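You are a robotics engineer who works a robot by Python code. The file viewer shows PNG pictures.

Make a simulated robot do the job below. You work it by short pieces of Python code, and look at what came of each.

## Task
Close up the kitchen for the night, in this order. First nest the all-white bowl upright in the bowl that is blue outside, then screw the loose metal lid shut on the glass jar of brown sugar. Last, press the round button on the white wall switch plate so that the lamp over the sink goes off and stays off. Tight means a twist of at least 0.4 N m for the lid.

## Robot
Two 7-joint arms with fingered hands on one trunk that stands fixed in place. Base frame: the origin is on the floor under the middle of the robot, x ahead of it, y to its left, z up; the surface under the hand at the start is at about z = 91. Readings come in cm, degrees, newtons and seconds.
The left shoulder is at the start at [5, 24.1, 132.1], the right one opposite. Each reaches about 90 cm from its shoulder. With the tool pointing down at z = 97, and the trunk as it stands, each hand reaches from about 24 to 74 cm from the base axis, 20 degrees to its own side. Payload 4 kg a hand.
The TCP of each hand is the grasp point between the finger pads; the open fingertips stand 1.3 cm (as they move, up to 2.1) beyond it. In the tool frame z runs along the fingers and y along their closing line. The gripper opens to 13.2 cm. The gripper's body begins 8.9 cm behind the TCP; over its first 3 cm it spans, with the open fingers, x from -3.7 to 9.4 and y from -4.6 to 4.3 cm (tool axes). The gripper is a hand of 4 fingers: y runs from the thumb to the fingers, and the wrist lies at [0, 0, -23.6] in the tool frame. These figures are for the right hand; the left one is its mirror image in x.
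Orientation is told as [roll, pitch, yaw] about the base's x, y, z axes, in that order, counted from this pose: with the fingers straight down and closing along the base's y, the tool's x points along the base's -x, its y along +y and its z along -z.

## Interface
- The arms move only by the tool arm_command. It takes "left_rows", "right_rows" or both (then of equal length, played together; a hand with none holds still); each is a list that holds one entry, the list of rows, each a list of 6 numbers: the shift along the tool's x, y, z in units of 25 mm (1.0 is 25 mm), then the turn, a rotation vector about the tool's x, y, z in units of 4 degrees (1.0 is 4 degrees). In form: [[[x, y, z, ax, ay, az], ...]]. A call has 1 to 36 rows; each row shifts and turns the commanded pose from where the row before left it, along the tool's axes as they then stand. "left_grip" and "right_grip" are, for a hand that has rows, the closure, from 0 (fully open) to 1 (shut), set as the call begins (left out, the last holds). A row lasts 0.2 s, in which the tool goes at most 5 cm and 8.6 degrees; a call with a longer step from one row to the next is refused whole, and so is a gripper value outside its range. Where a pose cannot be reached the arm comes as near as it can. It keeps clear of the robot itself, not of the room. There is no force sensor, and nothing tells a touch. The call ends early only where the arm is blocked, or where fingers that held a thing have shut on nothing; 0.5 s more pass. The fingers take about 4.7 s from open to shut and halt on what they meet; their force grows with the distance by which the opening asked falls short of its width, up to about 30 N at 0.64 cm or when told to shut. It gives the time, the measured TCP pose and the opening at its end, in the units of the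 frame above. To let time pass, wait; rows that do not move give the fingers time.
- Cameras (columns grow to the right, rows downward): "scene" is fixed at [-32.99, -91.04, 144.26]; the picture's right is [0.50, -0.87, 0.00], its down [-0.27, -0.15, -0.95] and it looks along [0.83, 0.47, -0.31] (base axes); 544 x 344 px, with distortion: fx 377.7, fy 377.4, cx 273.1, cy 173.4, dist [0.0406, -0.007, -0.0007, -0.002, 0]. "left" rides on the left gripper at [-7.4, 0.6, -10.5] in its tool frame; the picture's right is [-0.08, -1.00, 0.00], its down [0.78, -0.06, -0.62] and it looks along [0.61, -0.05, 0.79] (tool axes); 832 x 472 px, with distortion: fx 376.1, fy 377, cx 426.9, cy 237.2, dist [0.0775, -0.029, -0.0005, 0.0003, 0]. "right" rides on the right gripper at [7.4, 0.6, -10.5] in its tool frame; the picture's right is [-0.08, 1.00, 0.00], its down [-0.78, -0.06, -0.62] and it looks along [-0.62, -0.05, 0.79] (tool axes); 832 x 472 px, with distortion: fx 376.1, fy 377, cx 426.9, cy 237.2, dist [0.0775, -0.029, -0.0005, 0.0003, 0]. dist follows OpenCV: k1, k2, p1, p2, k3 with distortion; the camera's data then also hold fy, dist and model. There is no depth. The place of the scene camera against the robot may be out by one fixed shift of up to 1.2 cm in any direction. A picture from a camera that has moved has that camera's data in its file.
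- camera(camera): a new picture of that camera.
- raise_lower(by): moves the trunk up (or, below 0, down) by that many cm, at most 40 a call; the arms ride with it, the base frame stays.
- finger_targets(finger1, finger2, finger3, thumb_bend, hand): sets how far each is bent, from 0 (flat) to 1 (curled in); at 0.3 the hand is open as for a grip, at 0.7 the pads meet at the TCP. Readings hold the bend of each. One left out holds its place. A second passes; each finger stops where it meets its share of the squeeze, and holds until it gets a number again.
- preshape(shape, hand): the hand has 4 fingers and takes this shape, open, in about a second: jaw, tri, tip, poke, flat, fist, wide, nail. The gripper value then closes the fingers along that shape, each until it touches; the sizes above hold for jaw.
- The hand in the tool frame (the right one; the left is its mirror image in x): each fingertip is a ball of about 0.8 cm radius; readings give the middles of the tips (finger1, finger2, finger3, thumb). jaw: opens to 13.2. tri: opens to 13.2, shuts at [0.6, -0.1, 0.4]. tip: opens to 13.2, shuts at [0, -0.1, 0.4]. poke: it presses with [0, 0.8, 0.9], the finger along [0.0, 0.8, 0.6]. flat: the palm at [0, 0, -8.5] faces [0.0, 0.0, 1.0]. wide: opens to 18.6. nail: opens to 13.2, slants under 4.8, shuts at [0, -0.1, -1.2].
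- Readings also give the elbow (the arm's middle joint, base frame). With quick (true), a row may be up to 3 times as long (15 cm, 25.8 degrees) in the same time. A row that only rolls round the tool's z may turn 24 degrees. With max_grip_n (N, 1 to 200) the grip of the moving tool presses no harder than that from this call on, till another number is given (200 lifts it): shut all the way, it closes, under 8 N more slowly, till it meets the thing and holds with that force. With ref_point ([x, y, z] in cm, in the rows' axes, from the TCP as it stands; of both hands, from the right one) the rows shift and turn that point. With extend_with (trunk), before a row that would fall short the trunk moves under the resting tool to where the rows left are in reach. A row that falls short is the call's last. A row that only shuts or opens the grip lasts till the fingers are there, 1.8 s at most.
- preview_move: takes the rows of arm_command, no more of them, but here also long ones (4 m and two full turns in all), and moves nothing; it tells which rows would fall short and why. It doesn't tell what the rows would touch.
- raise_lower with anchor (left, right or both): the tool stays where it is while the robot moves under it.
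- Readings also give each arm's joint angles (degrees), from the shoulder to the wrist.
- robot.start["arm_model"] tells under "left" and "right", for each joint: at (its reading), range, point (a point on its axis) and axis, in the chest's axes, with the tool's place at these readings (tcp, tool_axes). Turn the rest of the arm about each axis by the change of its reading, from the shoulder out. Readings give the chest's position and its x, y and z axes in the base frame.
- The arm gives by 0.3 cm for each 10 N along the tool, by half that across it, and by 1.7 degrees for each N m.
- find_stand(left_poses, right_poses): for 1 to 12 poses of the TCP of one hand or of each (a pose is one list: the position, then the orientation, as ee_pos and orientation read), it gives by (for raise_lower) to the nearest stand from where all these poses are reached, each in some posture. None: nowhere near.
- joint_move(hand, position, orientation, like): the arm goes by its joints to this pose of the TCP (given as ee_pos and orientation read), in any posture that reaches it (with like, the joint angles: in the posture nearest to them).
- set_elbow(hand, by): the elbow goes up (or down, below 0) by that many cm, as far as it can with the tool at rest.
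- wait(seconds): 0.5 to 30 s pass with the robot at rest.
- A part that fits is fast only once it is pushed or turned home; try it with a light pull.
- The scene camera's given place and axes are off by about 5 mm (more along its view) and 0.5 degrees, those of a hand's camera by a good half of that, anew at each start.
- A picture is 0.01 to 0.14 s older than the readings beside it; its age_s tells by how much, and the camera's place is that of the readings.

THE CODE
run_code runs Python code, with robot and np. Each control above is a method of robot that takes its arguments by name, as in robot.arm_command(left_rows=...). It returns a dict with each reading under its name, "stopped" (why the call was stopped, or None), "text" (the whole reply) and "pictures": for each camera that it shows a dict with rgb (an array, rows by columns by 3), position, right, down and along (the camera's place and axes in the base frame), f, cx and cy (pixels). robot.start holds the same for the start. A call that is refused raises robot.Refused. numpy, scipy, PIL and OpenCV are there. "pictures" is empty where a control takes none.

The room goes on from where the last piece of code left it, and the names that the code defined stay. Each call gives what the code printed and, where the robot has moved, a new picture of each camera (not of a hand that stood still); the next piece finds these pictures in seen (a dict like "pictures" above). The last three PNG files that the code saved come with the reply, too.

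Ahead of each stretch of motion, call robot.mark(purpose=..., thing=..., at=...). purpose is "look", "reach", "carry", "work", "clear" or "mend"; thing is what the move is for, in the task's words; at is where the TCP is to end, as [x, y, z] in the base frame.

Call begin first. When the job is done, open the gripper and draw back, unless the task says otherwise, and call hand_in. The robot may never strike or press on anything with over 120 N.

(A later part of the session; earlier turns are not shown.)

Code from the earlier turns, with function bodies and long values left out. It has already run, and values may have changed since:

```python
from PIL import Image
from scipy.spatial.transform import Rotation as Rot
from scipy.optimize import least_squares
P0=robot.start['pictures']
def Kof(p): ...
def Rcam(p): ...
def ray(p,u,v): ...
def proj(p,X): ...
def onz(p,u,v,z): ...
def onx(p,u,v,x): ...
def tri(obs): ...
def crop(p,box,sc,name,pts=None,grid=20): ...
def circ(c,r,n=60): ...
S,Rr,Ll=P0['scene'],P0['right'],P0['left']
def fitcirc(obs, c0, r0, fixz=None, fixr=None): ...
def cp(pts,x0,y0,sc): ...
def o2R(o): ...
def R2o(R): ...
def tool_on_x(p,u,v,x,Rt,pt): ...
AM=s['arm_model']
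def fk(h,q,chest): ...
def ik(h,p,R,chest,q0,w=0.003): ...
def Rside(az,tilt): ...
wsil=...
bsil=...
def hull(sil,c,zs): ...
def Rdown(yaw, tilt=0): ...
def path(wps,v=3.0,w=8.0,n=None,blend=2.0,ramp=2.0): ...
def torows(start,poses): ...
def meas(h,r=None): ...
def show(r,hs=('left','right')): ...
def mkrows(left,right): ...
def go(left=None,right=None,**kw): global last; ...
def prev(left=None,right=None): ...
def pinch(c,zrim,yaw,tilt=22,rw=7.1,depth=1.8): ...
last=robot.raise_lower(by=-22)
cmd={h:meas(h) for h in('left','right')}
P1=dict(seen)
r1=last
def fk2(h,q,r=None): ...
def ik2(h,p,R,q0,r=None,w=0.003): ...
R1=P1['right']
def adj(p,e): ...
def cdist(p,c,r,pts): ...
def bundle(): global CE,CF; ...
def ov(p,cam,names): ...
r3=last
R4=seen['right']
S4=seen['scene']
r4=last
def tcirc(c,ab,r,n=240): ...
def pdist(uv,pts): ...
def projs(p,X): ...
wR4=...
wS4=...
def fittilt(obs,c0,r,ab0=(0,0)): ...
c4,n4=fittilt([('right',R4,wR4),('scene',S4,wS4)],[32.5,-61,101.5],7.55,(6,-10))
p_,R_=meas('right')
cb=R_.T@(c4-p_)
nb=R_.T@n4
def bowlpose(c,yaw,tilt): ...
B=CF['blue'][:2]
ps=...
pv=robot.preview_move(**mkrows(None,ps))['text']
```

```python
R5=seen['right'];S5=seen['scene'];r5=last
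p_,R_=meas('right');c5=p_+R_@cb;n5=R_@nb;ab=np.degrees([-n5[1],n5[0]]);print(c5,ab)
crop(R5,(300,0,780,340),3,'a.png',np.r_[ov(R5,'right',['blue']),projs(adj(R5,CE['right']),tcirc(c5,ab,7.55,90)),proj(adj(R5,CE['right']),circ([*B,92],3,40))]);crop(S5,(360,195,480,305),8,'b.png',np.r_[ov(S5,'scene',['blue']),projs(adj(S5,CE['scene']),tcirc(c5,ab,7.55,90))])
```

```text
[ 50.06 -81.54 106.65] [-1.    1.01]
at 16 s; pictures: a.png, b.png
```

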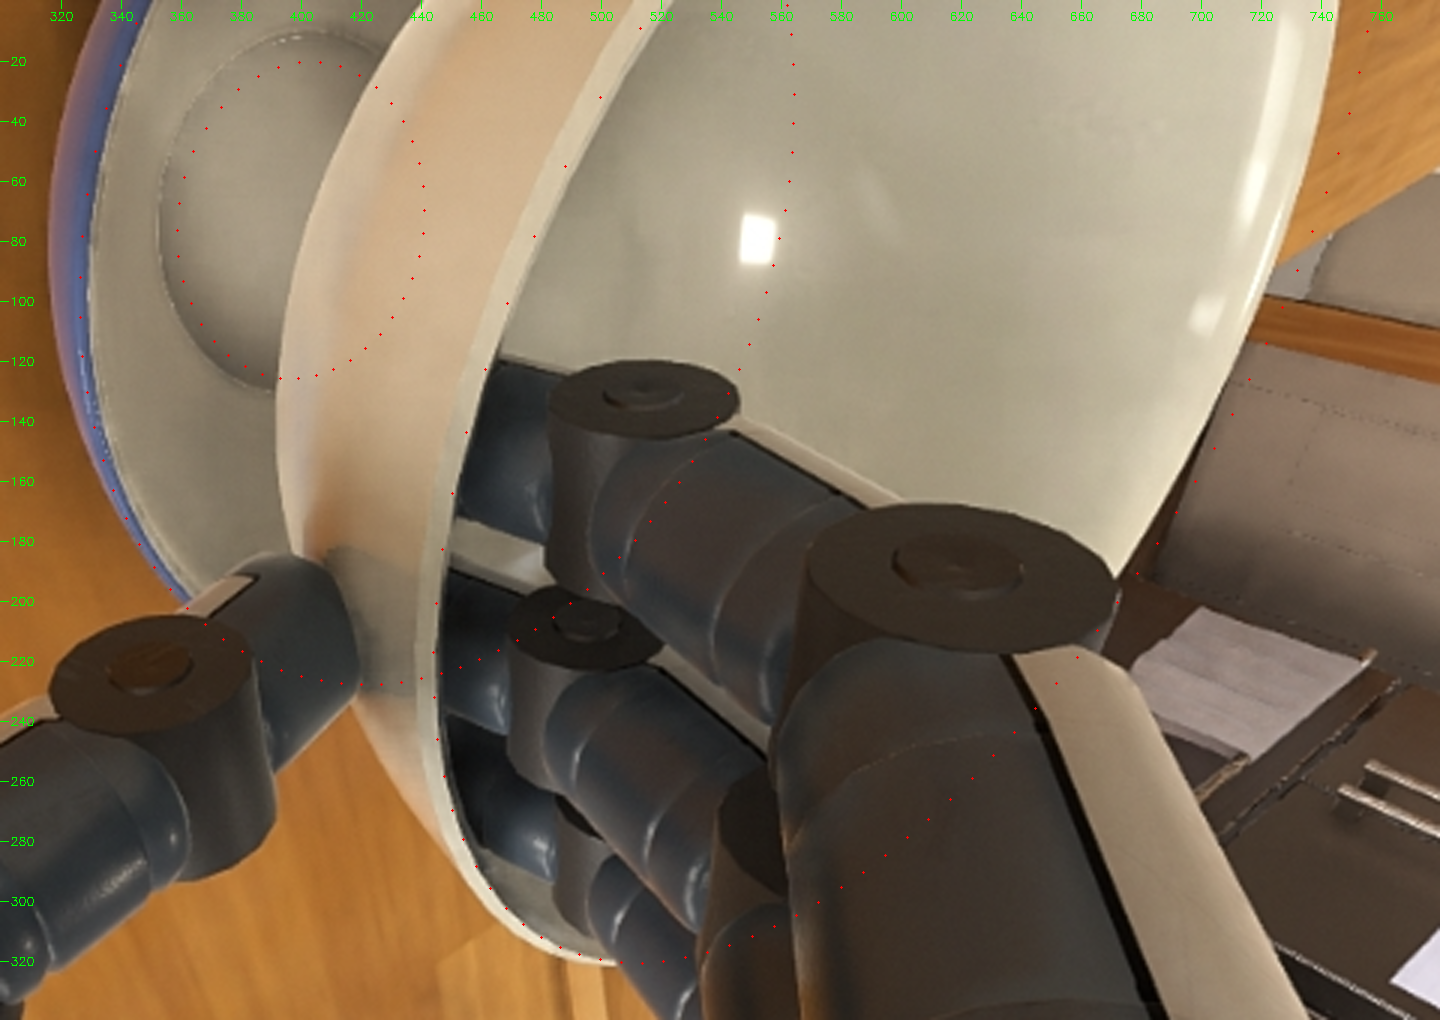

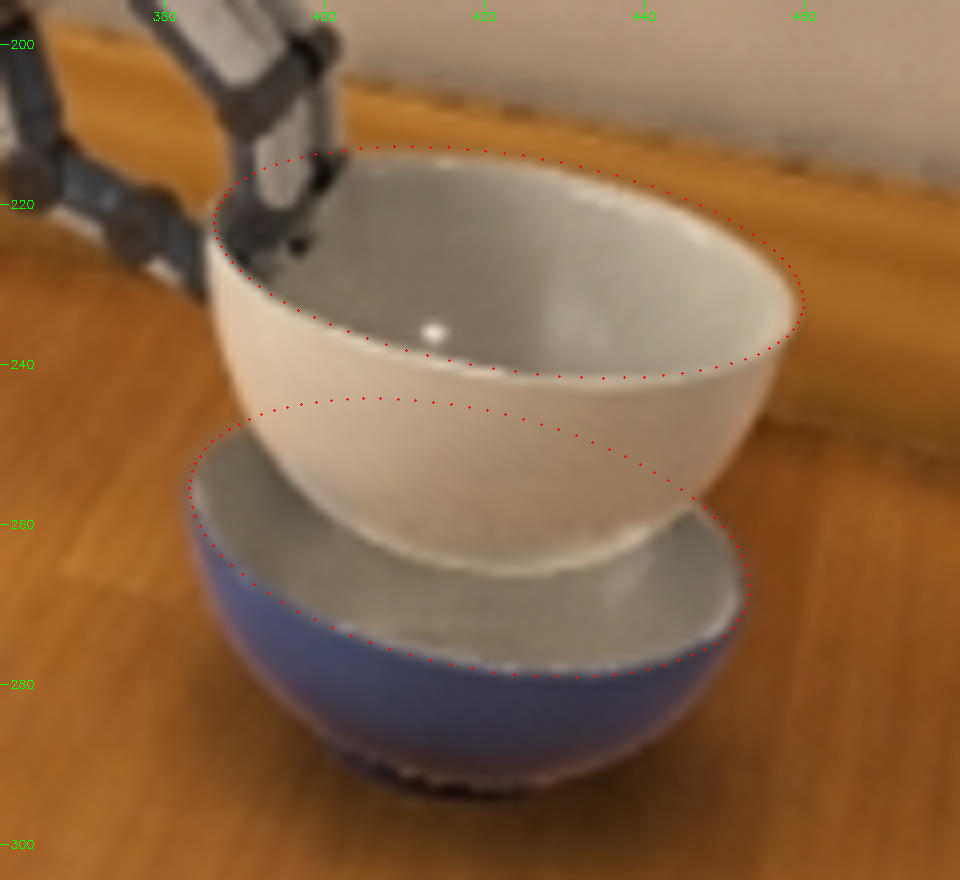

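```python
Sraw=S;S=adj(Sraw,CE['scene'])
print(hull(wsil,CF['white'],np.arange(90.5,99,.5)));print(hull(bsil,CF['blue'],np.arange(90.5,98,.5)));S=Sraw
p_,R_=cmd['right']
r=go(right=path([cmd['right'],(p_+[0,0,-5.7],R_)],v=1.0,ramp=3))
R6=seen['right']
```

```text
[(90.5, 2.3), (91.0, 2.95), (91.5, 3.55), (92.0, 4.2), (92.5, 4.8), (93.0, 5.25), (93.5, 5.65), (94.0, 6.0), (94.5, 6.2), (95.0, 6.45), (95.5, 6.65), (96.0, 6.85), (96.5, 7.0), (97.0, 7.1), (97.5, 7.25), (98.0, 7.35), (98.5, 7.45)]
[(90.5, 1.55), (91.0, 2.3), (91.5, 3.05), (92.0, 3.65), (92.5, 4.25), (93.0, 4.85), (93.5, 5.25), (94.0, 5.65), (94.5, 6.0), (95.0, 6.3), (95.5, 6.5), (96.0, 6.75), (96.5, 7.0), (97.0, 7.15), (97.5, 7.25)]
t 18.2 stopped None chest [11.08, 0.05, 110.1]
right [ 50.49 -73.95  99.4 ] [34.7, -0.5, 175.2] w 0.27 err [0.09 0.21 0.05] [0.34 0.47 0.2 ] 
   q [138.0, 6.4, -70.4, 81.6, -138.9, 42.1, -155.0] elbow [42.64, -30.77, 125.45] 
   tips [[2.28, 0.98, 0.52], [0.0, 0.59, 0.52], [-2.26, 1.17, 0.47], [-0.02, -0.86, 0.24]] [0.69, 0.71, 0.68, 0.69]
at 18 s; pictures: scene, right
```

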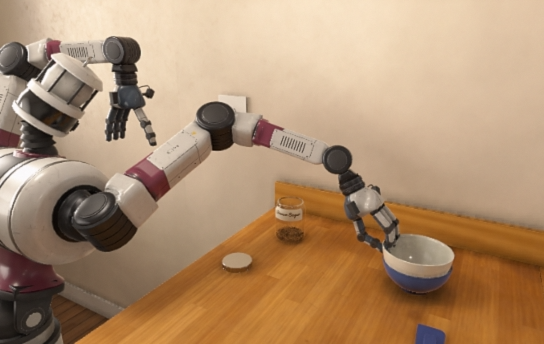

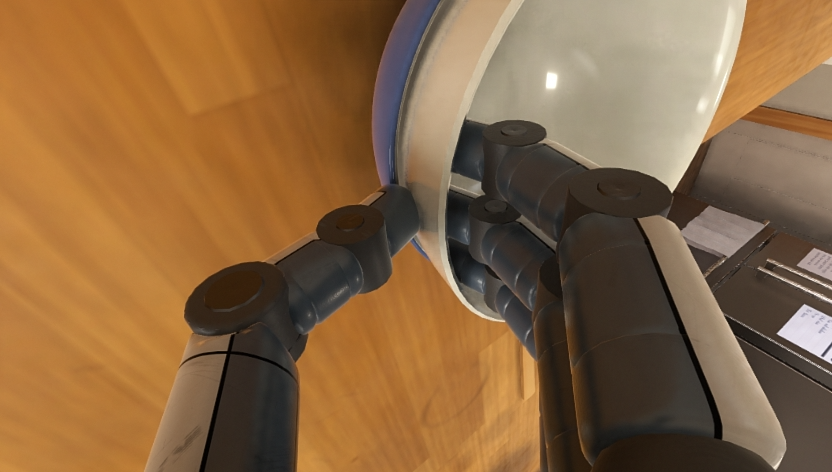

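```python
S6=seen['scene']
p_,R_=meas('right');c5=p_+R_@cb;n5=R_@nb;ab=np.degrees([-n5[1],n5[0]]);print(c5,ab, p_+np.array(last['right_fingertips'])@R_.T)
crop(R6,(340,0,560,300),4,'a.png',ov(R6,'right',['blue']));crop(S6,(350,200,470,305),8,'b.png',np.r_[ov(S6,'scene',['blue'])])
```

```text
[ 50.08 -81.28 101.31] [-1.1   1.02] [[ 52.67 -75.24  99.51]
 [ 50.42 -74.73  99.31]
 [ 48.14 -74.99  99.7 ]
 [ 50.51 -73.38  98.71]]
at 18 s; pictures: a.png, b.png
```

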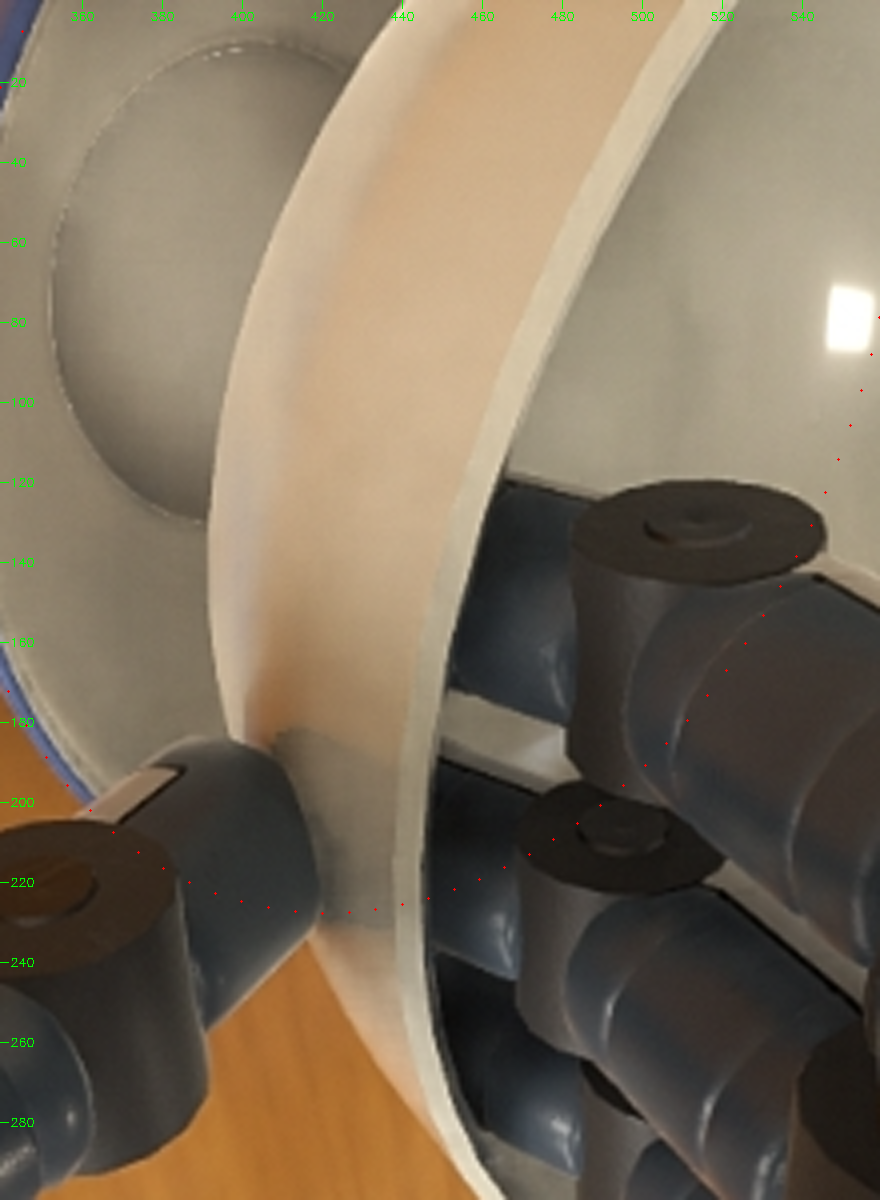

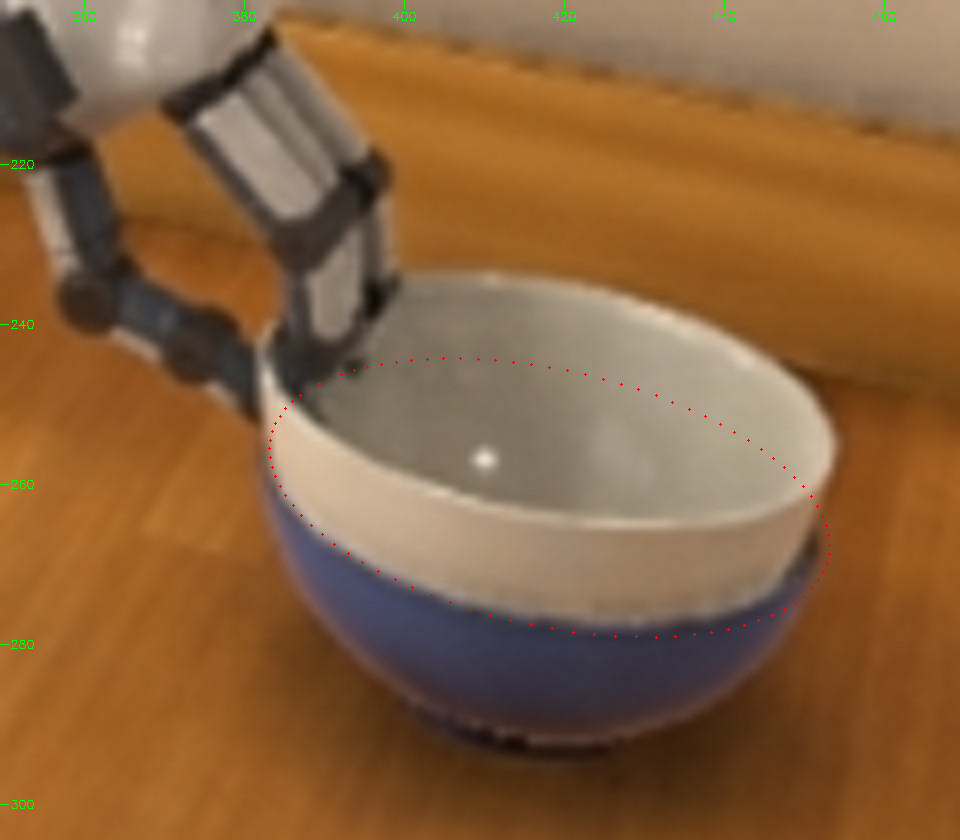

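```python
p_,R_=cmd['right'];up=p_+[0.2,2.0,8]
robot.mark(purpose='clear',thing='all-white bowl',at=[float(x) for x in up])
r=go(right=[cmd['right']],right_grip=0.68)
r=go(right=path([cmd['right'],(p_+[0,0.6,4],Rdown(175,32)),(up,Rdown(175,25))],v=2.2),right_grip=0.55)
```

```text
t 19.6 stopped None chest [11.1, 0.01, 110.08]
right [ 50.24 -74.03  99.09] [35.0, -0.4, 175.1] w 4.38 err [-0.16  0.13 -0.26] [0.03 0.4  0.1 ] 
   q [137.8, 6.4, -70.4, 81.8, -138.8, 41.6, -155.0] elbow [42.93, -30.87, 125.31] 
   tips [[2.28, 2.97, 0.51], [0.0, 2.89, 0.55], [-2.29, 3.03, 0.54], [0.05, -3.1, 0.33]] [0.57, 0.57, 0.57, 0.57]
t 21.3 stopped None chest [11.1, 0.02, 110.08]
right [ 50.63 -72.05 107.09] [25.0, -0.2, 175.2] w 5.87 err [ 0.03  0.11 -0.26] [0.02 0.2  0.2 ] 
   q [146.0, 9.2, -74.3, 70.8, -143.2, 62.0, -154.7] elbow [40.06, -32.4, 129.23] 
   tips [[2.34, 3.71, 0.52], [-0.01, 3.81, 0.48], [-2.33, 3.74, 0.54], [-0.04, -3.87, 0.22]] [0.52, 0.52, 0.52, 0.52]
at 21 s; pictures: scene, right
```

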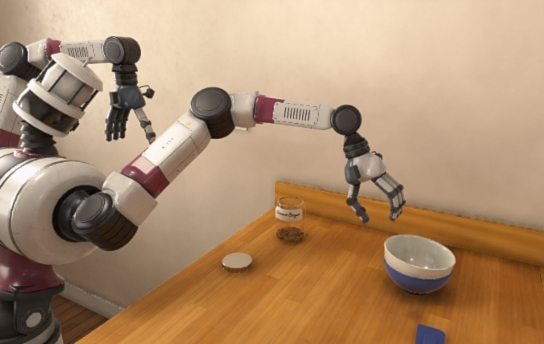

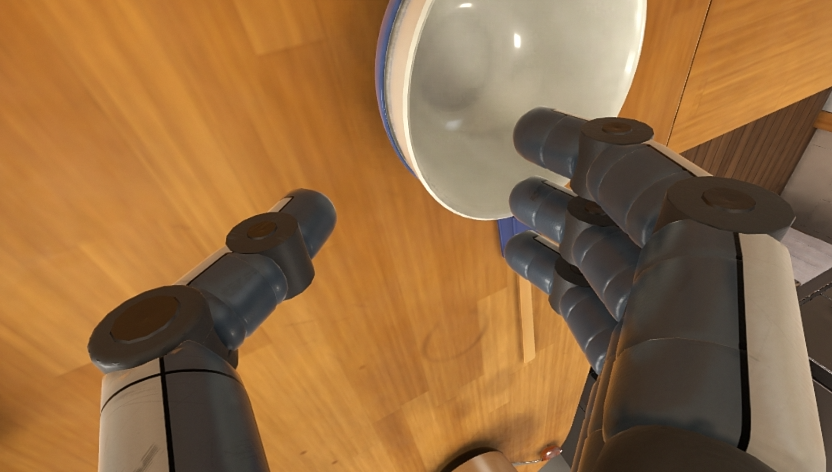

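```python
R7=seen['right'];S7=seen['scene']
c7=np.array([49.95,-81.45,100.6])
crop(R7,(350,0,690,260),4,'a.png',np.r_[ov(R7,'right',['blue']),projs(adj(R7,CE['right']),circ(c7,7.55,90))]);crop(S7,(350,200,470,305),8,'b.png',np.r_[ov(S7,'scene',['blue']),projs(adj(S7,CE['scene']),circ(c7,7.55,90))])
J0=CF['jar'][:2].copy();A1=adj(R1,CE['right'])
crop(R1,(390,255,550,445),5,'c.png',np.concatenate([proj(A1,circ([*J0,z],r_,80)) for z,r_ in((91,4.2),(96,4.4),(99.5,4.4),(101,3.86))]))
for J in ([56,-39],[55,-38],[54,-37]):
  for az,tl in ((-80,8),(-86,8),(-92,8)):
    RL=Rside(az,tl);Jp=np.array([*J,96])
    ps=path([cmd['left'],(Jp-16*RL[:,2],RL),(Jp,RL)],v=3,w=8);print(J,az,len(ps),robot.preview_move(**mkrows(ps,None))['text'].split('\n')[0])
```

```text
[56, -39] -80 21 every row is in reach
[56, -39] -86 22 every row is in reach
[56, -39] -92 22 left hand would fall short: row 22 (row 22: the arm would meet the robot's body; short by 0.8 cm and 0.0 degrees; another posture of the arm reaches the last pose; with extend_with the robot looks for a place from which the rows are in reach)
[55, -38] -80 21 left hand would fall short: row 9, 10, 11, 12 (row 9: joint 1, 7 at its end (1 is at the shoulder); short by 1.3 cm and 4.0 degrees; another posture of the arm reaches the last pose; with extend_with the robot looks for a place from which the rows are in reach)
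[55, -38] -86 22 every row is in reach
[55, -38] -92 22 every row is in reach
[54, -37] -80 21 left hand would fall short: row 9, 10, 11, 12, 13 (row 9: joint 1, 7 at its end (1 is at the shoulder); short by 1.6 cm and 6.0 degrees; another posture of the arm reaches the last pose; with extend_with the robot looks for a place from which the rows are in reach)
[54, -37] -86 22 every row is in reach
[54, -37] -92 22 every row is in reach
at 21 s; pictures: scene, a.png, b.png, c.png
```

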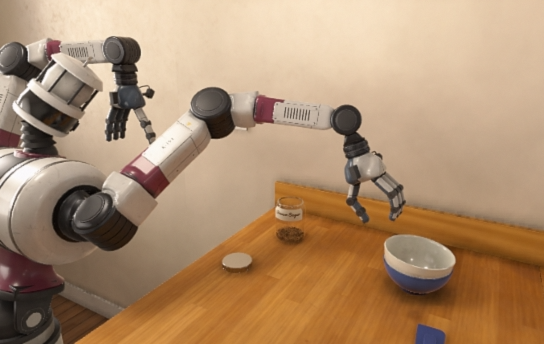

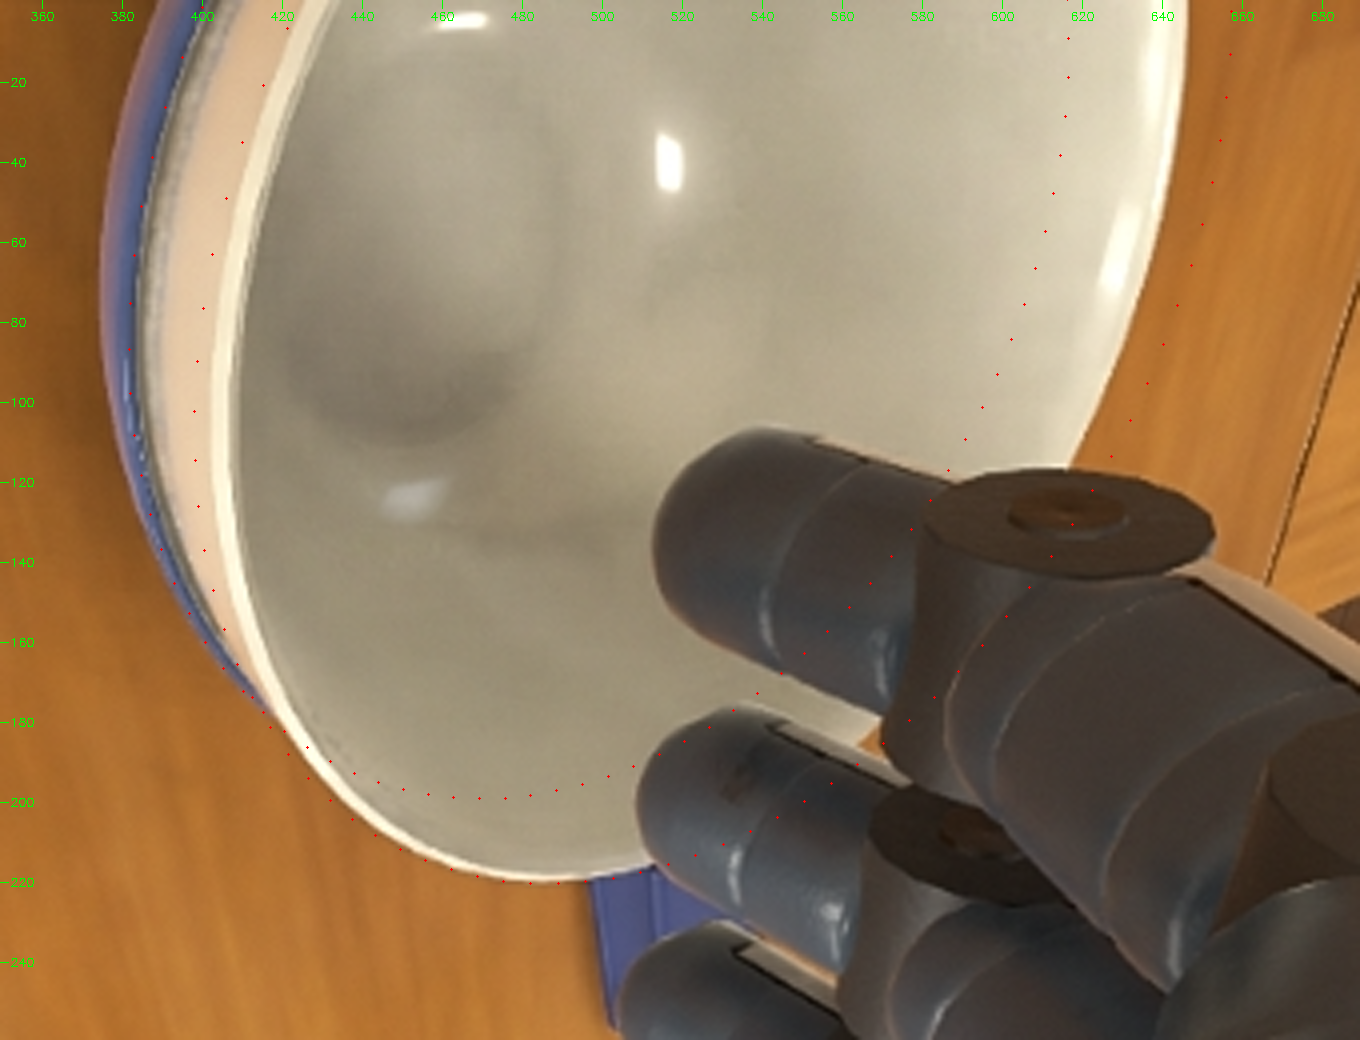

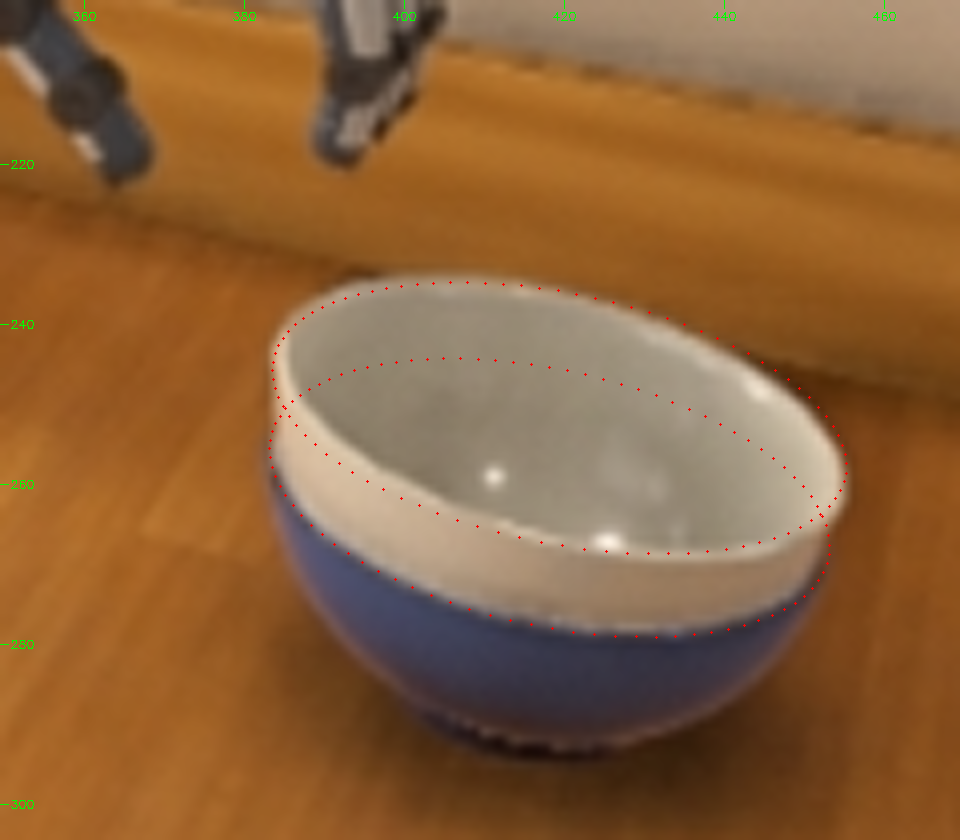

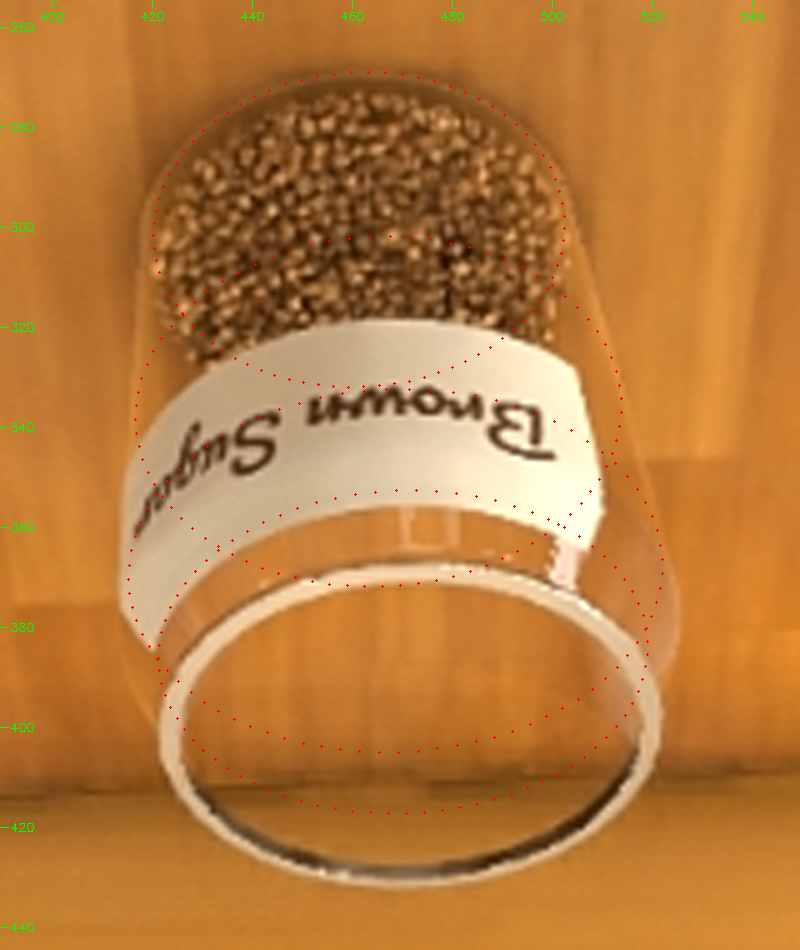

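```python
J1=np.array([56,-38.3]);RL=Rside(-83,6);LP=np.array([*J1,95.8])
Lps=path([cmd['left'],(LP-17*RL[:,2]+[0,0,.5],RL)],v=3,w=8);N=len(Lps)
Rps=path([cmd['right'],(np.array([*J0,107.5]),Rdown(175))],n=N)
print(N);prev(Lps,Rps)
L2=Lps+[(LP-8*RL[:,2],RL),(LP,RL)]
R2_=Rps+[(np.array([37,-40,100]),Rdown(175)),(np.array([37,-40,92.4]),Rdown(175)),(np.array([37,-40,108]),Rdown(175)),(np.array([*J1,108]),Rdown(190)),(np.array([*J1,103]),Rdown(190))]+[(np.array([*J1,103]),Rdown(190-33*k)) for k in range(1,11)]
print(len(R2_));prev(L2,R2_)
```

```text
17
every row is in reach
left fingertips at the last pose, as now bent (base frame): [[61.4, -21.6, 100.1], [61.4, -21.3, 97.8], [61.3, -21.1, 95.5], [46.5, -23.0, 97.9]]
right fingertips at the last pose, as now bent (base frame): [[59.9, -48.4, 106.7], [57.6, -48.3, 106.8], [55.3, -48.0, 106.8], [58.3, -40.7, 107.0]]
32
right hand would fall short: row 18, 19, 20, 21, 32 (row 18: the arm would meet the robot's body; short by 9.3 cm and 0.0 degrees; another posture of the arm reaches the last pose; with extend_with the robot looks for a place from which the rows are in reach)
left fingertips at the last pose, as now bent (base frame): [[63.4, -38.3, 97.9], [63.3, -38.1, 95.6], [63.3, -37.9, 93.3], [48.4, -39.8, 95.6]]
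right fingertips at the last pose, as now bent (base frame): [[60.1, -39.6, 102.3], [58.4, -41.2, 102.3], [56.6, -42.6, 102.3], [53.5, -35.3, 102.5]]
at 21 s; pictures: scene
```

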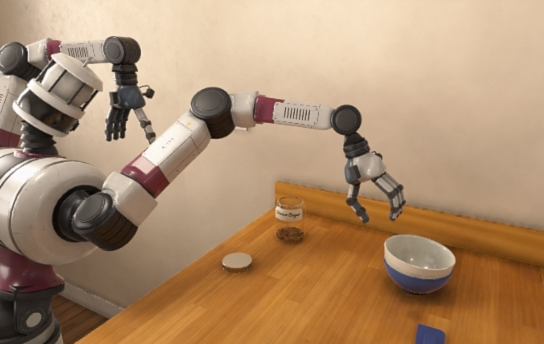

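```python
def swivel(h,q,r=None):
    P=fk2(h,q,r)[2];s_,e_,w_=P[1],P[3],P[5];u=(w_-s_)/np.linalg.norm(w_-s_)
    up=np.array([0,0,1.])-u*u[2];up/=np.linalg.norm(up);out=np.cross(u,up)*(1 if h=='right' else -1)
    return np.degrees(np.arctan2((e_-s_)@out,(e_-s_)@up))
def iks(h,p,R,sw,q0,r=None):
    rg=np.array(AM[h]['range'])
    def res(q):
        a,b,_=fk2(h,q,r);return np.r_[a-p,20*Rot.from_matrix(b@R.T).as_rotvec(),0.05*(swivel(h,q,r)-sw)]
    f=least_squares(res,np.array(q0,float))
    return f.x,np.linalg.norm(f.fun),bool(np.all(f.x>rg[:,0])and np.all(f.x<rg[:,1]))
qn=np.array(last['right_joint angles']);print('now',qn,swivel('right',qn))
for r_ in (r1,r3,r4):print(r_['right_joint angles'],swivel('right',r_['right_joint angles'],r_))
for nm,p in(('jar0',[*J0,107.5]),('jar1',[*J1,103]),('lid up',[37,-40,100]),('lid',[37,-40,92.4])):
    q=qn.copy();print(nm)
    for sw in (-45,-30,-15,0,15,30,45,60,75,90):
        q,e,ok=iks('right',np.array(p),Rdown(175),sw,q);print('  ',sw,np.round(q),round(e,2),ok,fk2('right',q)[2][3])
```

```text
now [ 146.     9.2  -74.3   70.8 -143.2   62.  -154.7] -51.00335347810737
[168.0, -17.1, -68.9, 110.2, -151.8, 78.4, 16.8] -42.19609320289604
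[143.0, -7.9, -72.2, 105.5, -143.8, 63.0, -108.1] -55.82786332750921
[145.3, -8.0, -75.2, 101.6, -146.9, 68.3, -107.6] -56.33207921056811
jar0
   -45 [ 155.  -11.  -58.   82. -139.   82. -138.] 0.0 True [ 37.49 -20.31 133.4 ]
   -30 [ 163.   -5.  -45.   82. -152.   76. -130.] 0.0 True [ 34.72 -23.42 136.2 ]
   -15 [ 169.    3.  -33.   82. -166.   72. -120.] 0.0 False [ 32.09 -27.33 137.96]
   0 [ 173.   11.  -22.   82. -180.   71. -109.] 0.0 False [ 29.79 -31.75 138.56]
   15 [ 176.   20.  -11.   82. -194.   72.  -99.] 0.0 False [ 27.96 -36.39 137.96]
   30 [ 177.   29.    0.   82. -208.   76.  -89.] 0.0 False [ 26.74 -40.93 136.2 ]
   45 [ 175.   39.   13.   82. -221.   82.  -81.] 0.0 False [ 26.21 -45.07 133.4 ]
   60 [ 171.   48.   27.   82. -232.   89.  -74.] 0.0 False [ 26.4  -48.51 129.75]
   75 [ 162.   55.   46.   82. -243.   98.  -68.] 0.0 False [ 27.3  -51.03 125.51]
   90 [ 147.   60.   70.   82. -253.  107.  -64.] 0.0 False [ 28.85 -52.46 120.95]
jar1
   -45 [ 158.  -20.  -51.   97. -136.   73. -138.] 0.0 True [ 35.73 -14.78 133.62]
   -30 [ 166.  -12.  -38.   97. -149.   66. -128.] 0.0 True [ 33.05 -18.82 136.98]
   -15 [ 172.   -3.  -27.   97. -164.   62. -116.] 0.0 False [ 30.58 -23.75 139.09]
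   0 [ 176.    7.  -17.   97. -180.   60. -103.] 0.0 False [ 28.49 -29.22 139.81]
   15 [ 178.   18.   -7.   97. -196.   62.  -90.] 0.0 False [ 26.92 -34.85 139.09]
   30 [ 179.   28.    3.   97. -211.   66.  -78.] 0.0 False [ 25.97 -40.28 136.98]
   45 [ 177.   39.   15.   97. -224.   73.  -68.] 0.0 False [ 25.71 -45.12 133.62]
   60 [ 171.   49.   29.   97. -235.   82.  -61.] 0.0 False [ 26.16 -49.05 129.25]
   75 [ 160.   57.   49.   97. -245.   92.  -55.] 0.0 False [ 27.29 -51.8  124.15]
   90 [ 140.   63.   76.   97. -254.  103.  -51.] 0.0 False [ 29.01 -53.18 118.69]
lid up
   -45 [ 167.  -26.  -62.  133. -135.   63. -167.] 0.0 False [ 30.79 -11.38 136.08]
   -30 [ 179.  -19.  -51.  133. -146.   54. -154.] 0.0 False [ 25.8  -15.25 140.2 ]
   -15 [ 189.  -10.  -41.  133. -162.   48. -138.] 0.0 False [ 20.89 -20.35 142.79]
   0 [ 197.    1.  -34.  133. -180.   45. -119.] 0.0 False [ 16.39 -26.35 143.67]
   15 [ 203.   12.  -27.  133. -198.   48.  -99.] 0.0 False [ 12.62 -32.82 142.79]
   30 [ 209.   24.  -22.  133. -214.   54.  -83.] 0.0 False [  9.84 -39.34 140.2 ]
   45 [ 214.   37.  -18.  133. -225.   63.  -70.] 0.0 False [  8.22 -45.45 136.08]
   60 [ 219.   50.  -14.  133. -234.   74.  -60.] 0.0 False [  7.89 -50.73 130.71]
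   75 [ 225.   63.  -11.  133. -240.   86.  -52.] 0.0 False [  8.86 -54.84 124.46]
   90 [ 232.   76.  -11.  133. -245.   98.  -46.] 0.0 False [ 11.07 -57.49 117.75]
lid
   -45 [ 159.  -22.  -57.  138. -121.   53. -176.] 0.0 False [ 35.07 -13.65 133.77]
   -30 [ 170.  -14.  -47.  138. -133.   42. -165.] 0.0 True [ 30.82 -18.18 138.35]
   -15 [ 179.   -4.  -39.  138. -152.   33. -146.] 0.0 False [ 26.33 -23.76 141.23]
   0 [ 187.    7.  -33.  138. -180.   29. -119.] 0.0 False [ 21.92 -30.01 142.21]
   15 [ 194.   19.  -28.  138. -208.   33.  -91.] 0.0 False [ 17.88 -36.51 141.23]
   30 [ 201.   31.  -24.  138. -227.   42.  -72.] 0.0 False [ 14.49 -42.82 138.35]
   45 [ 207.   43.  -21.  138. -239.   53.  -61.] 0.0 False [ 11.98 -48.49 133.77]
   60 [ 215.   56.  -21.  138. -247.   66.  -53.] 0.0 False [ 10.52 -53.16 127.81]
   75 [ 226.   69.  -24.  138. -253.   80.  -48.] 0.0 False [ 10.22 -56.5  120.86]
   90 [ 254.   80.  -45.  138. -258.   94.  -44.] 0.0 False [ 11.08 -58.28 113.4 ]
at 21 s; pictures: none, as the robot has not moved
```

```python
a=crop(P0['scene'],(0,150,110,344),4,None);b=crop(S7,(0,150,110,344),4,None)
Image.fromarray(np.hstack([a,b])).save('a.png')
a=crop(P0['left'],(300,80,480,320),4,None);b=crop(P1['left'],(300,80,480,320),4,None)
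Image.fromarray(np.hstack([a,b])).save('b.png')
print(robot.find_stand(right_poses=[[37,-40,92.4,0,0,175],[37,-40,105,0,0,175],[52,-37,104,0,0,175],[*J0,105,0,0,175]],left_poses=[[52,-37,96,*R2o(Rside(-70,8))]]*4)['text'])
```

```text
by: 0.0
at 21 s; pictures: scene, a.png, b.png
```

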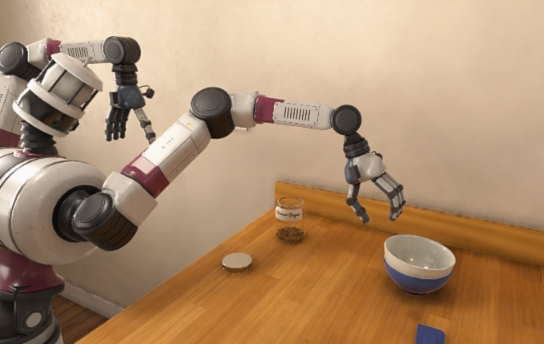

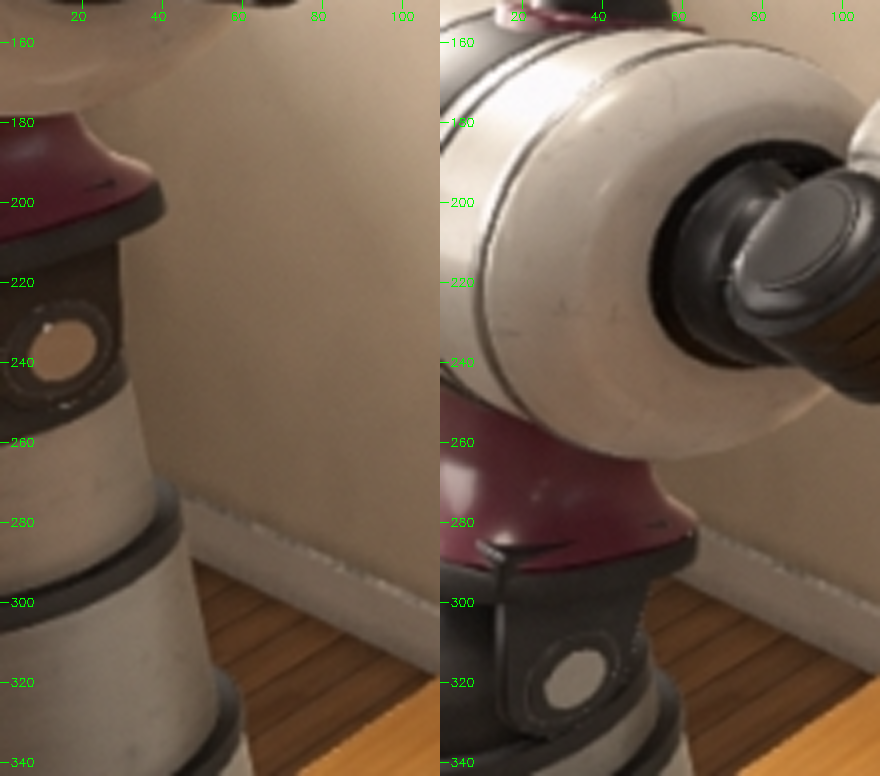

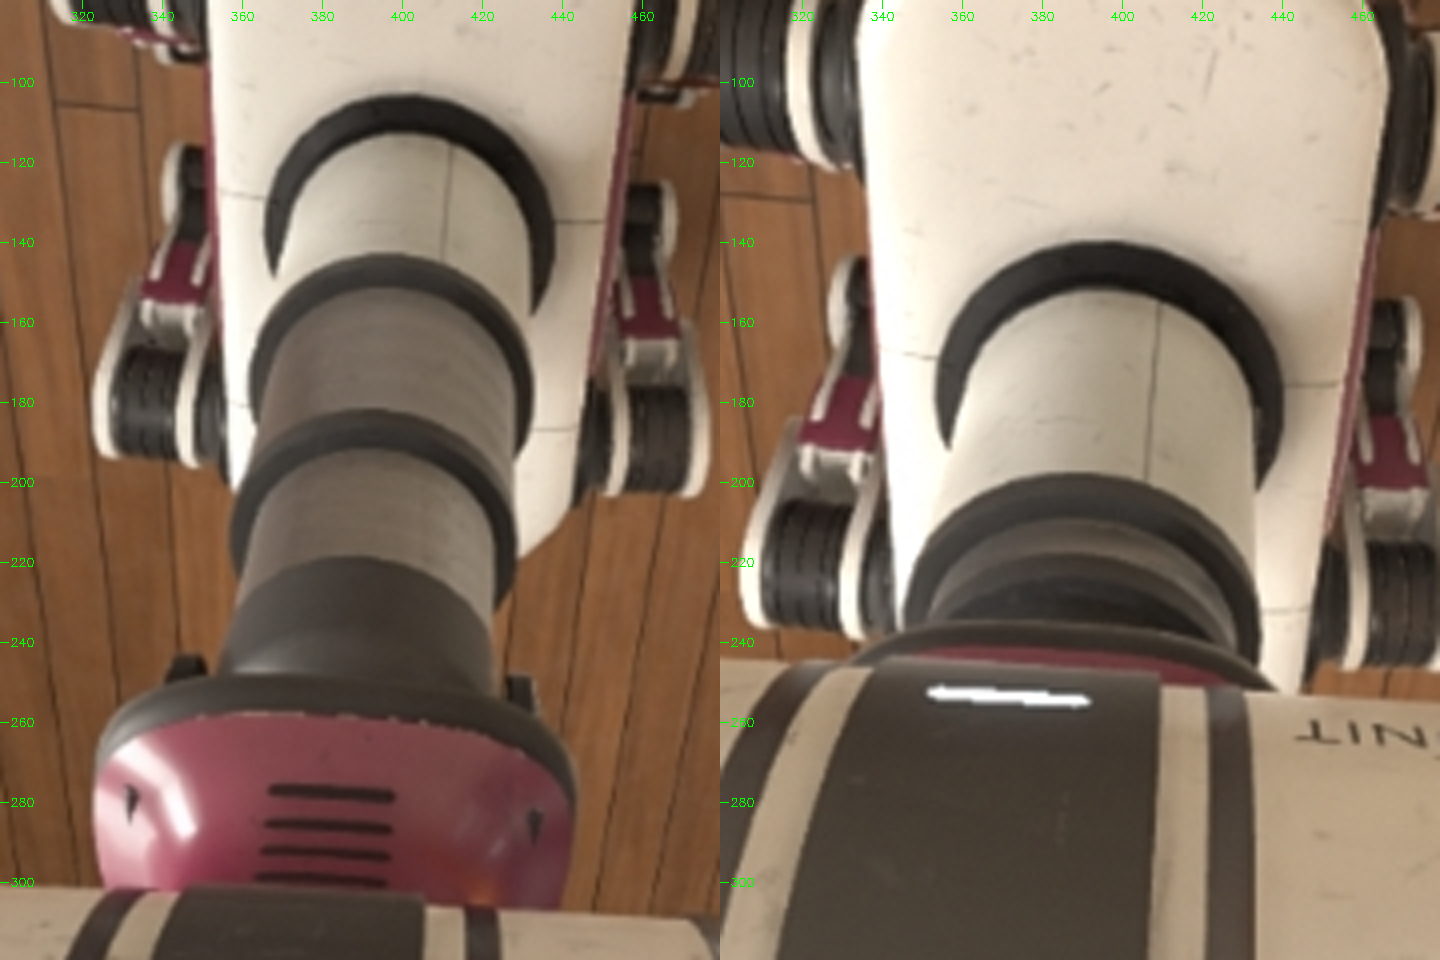

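```python
robot.mark(purpose='reach',thing='glass jar of brown sugar',at=[float(J0[0]),float(J0[1]),99.3])
last=robot.raise_lower(by=2.0)
cmd={h:meas(h) for h in('left','right')};show(last);print(last['chest axes'])
def first(l=None,r=None): return robot.preview_move(**mkrows(l,r))['text'].split('fingertips at')[0]
for J in ([54,-38],[53,-37],[52,-36.5]):
  for az,tl in ((-66,6),(-74,6),(-82,6)):
    RL=Rside(az,tl);Jp=np.array([*J,95.8])
    ps=path([cmd['left'],(Jp-17*RL[:,2],RL),(Jp,RL)],v=3,w=8);print(J,az,len(ps),first(ps))
```

```text
t 22.2 stopped None chest [9.66, -0.04, 112.11]
left [ 38.79  -3.8  121.99] [0.1, 0.0, 0.0] w 13.17 err [0. 0. 0.] [0. 0. 0.] 
   q [169.4, 7.1, 72.9, 87.8, -26.2, -91.0, 160.6] elbow [27.02, 25.76, 142.66] 
   tips [[-2.29, 7.38, 0.51], [0.04, 7.36, 0.52], [2.3, 7.35, 0.49], [-0.04, -7.63, 0.43]] [0.3, 0.3, 0.3, 0.3]
right [ 50.55 -72.08 109.08] [25.0, -0.2, 175.1] w 5.87 err [0. 0. 0.] [0. 0. 0.] 
   q [138.7, 9.5, -77.3, 67.2, -138.4, 65.1, -154.8] elbow [39.39, -32.75, 129.83] 
   tips [[2.34, 3.71, 0.52], [-0.01, 3.81, 0.48], [-2.33, 3.74, 0.54], [-0.04, -3.87, 0.22]] [0.52, 0.52, 0.52, 0.52]
[[0.9674, 0.0, -0.2532], [0.0, 1.0, 0.0], [0.2532, 0.0, 0.9674]]
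[54, -38] -66 21 left hand would fall short: row 7, 8, 9, 10, 11, 12, 13, 14, 15, 17 (row 7: joint 1, 7 at its end (1 is at the shoulder); short by 1.0 cm and 3.0 degrees; another posture of the arm reaches the last pose; with extend_with the robot looks for a place from which the rows are in reach)
left 
[54, -38] -74 22 left hand would fall short: row 8, 9, 10, 11, 12, 13, 14, 15, 16, 17, 19, 21 (row 8: joint 1, 7 at its end (1 is at the shoulder); short by 0.6 cm and 2.0 degrees; another posture of the arm reaches the last pose; with extend_with the robot looks for a place from which the rows are in reach)
left 
[54, -38] -82 22 every row is in reach
left 
[53, -37] -66 21 left hand would fall short: row 7, 8, 9, 10, 11, 12, 13, 14, 15, 17, 20 (row 7: joint 1, 7 at its end (1 is at the shoulder); short by 1.1 cm and 4.0 degrees; another posture of the arm reaches the last pose; with extend_with the robot looks for a place from which the rows are in reach)
left 
[53, -37] -74 22 left hand would fall short: row 8, 9, 10, 11, 12, 13, 14, 15, 16, 17, 19, 22 (row 8: joint 1, 7 at its end (1 is at the shoulder); short by 0.7 cm and 3.0 degrees; another posture of the arm reaches the last pose; with extend_with the robot looks for a place from which the rows are in reach)
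left 
[53, -37] -82 22 every row is in reach
left 
[52, -36.5] -66 21 left hand would fall short: row 7, 8, 9, 10, 11, 12, 13, 14, 15, 17, 20 (row 7: joint 1, 7 at its end (1 is at the shoulder); short by 1.2 cm and 4.0 degrees; another posture of the arm reaches the last pose; with extend_with the robot looks for a place from which the rows are in reach)
left 
[52, -36.5] -74 22 left hand would fall short: row 8, 9, 10, 11, 12, 13, 14, 15, 16, 17, 19 (row 8: joint 1, 7 at its end (1 is at the shoulder); short by 1.0 cm and 3.0 degrees; another posture of the arm reaches the last pose; with extend_with the robot looks for a place from which the rows are in reach)
left 
[52, -36.5] -82 22 every row is in reach
left
at 22 s; pictures: scene, right, left
```

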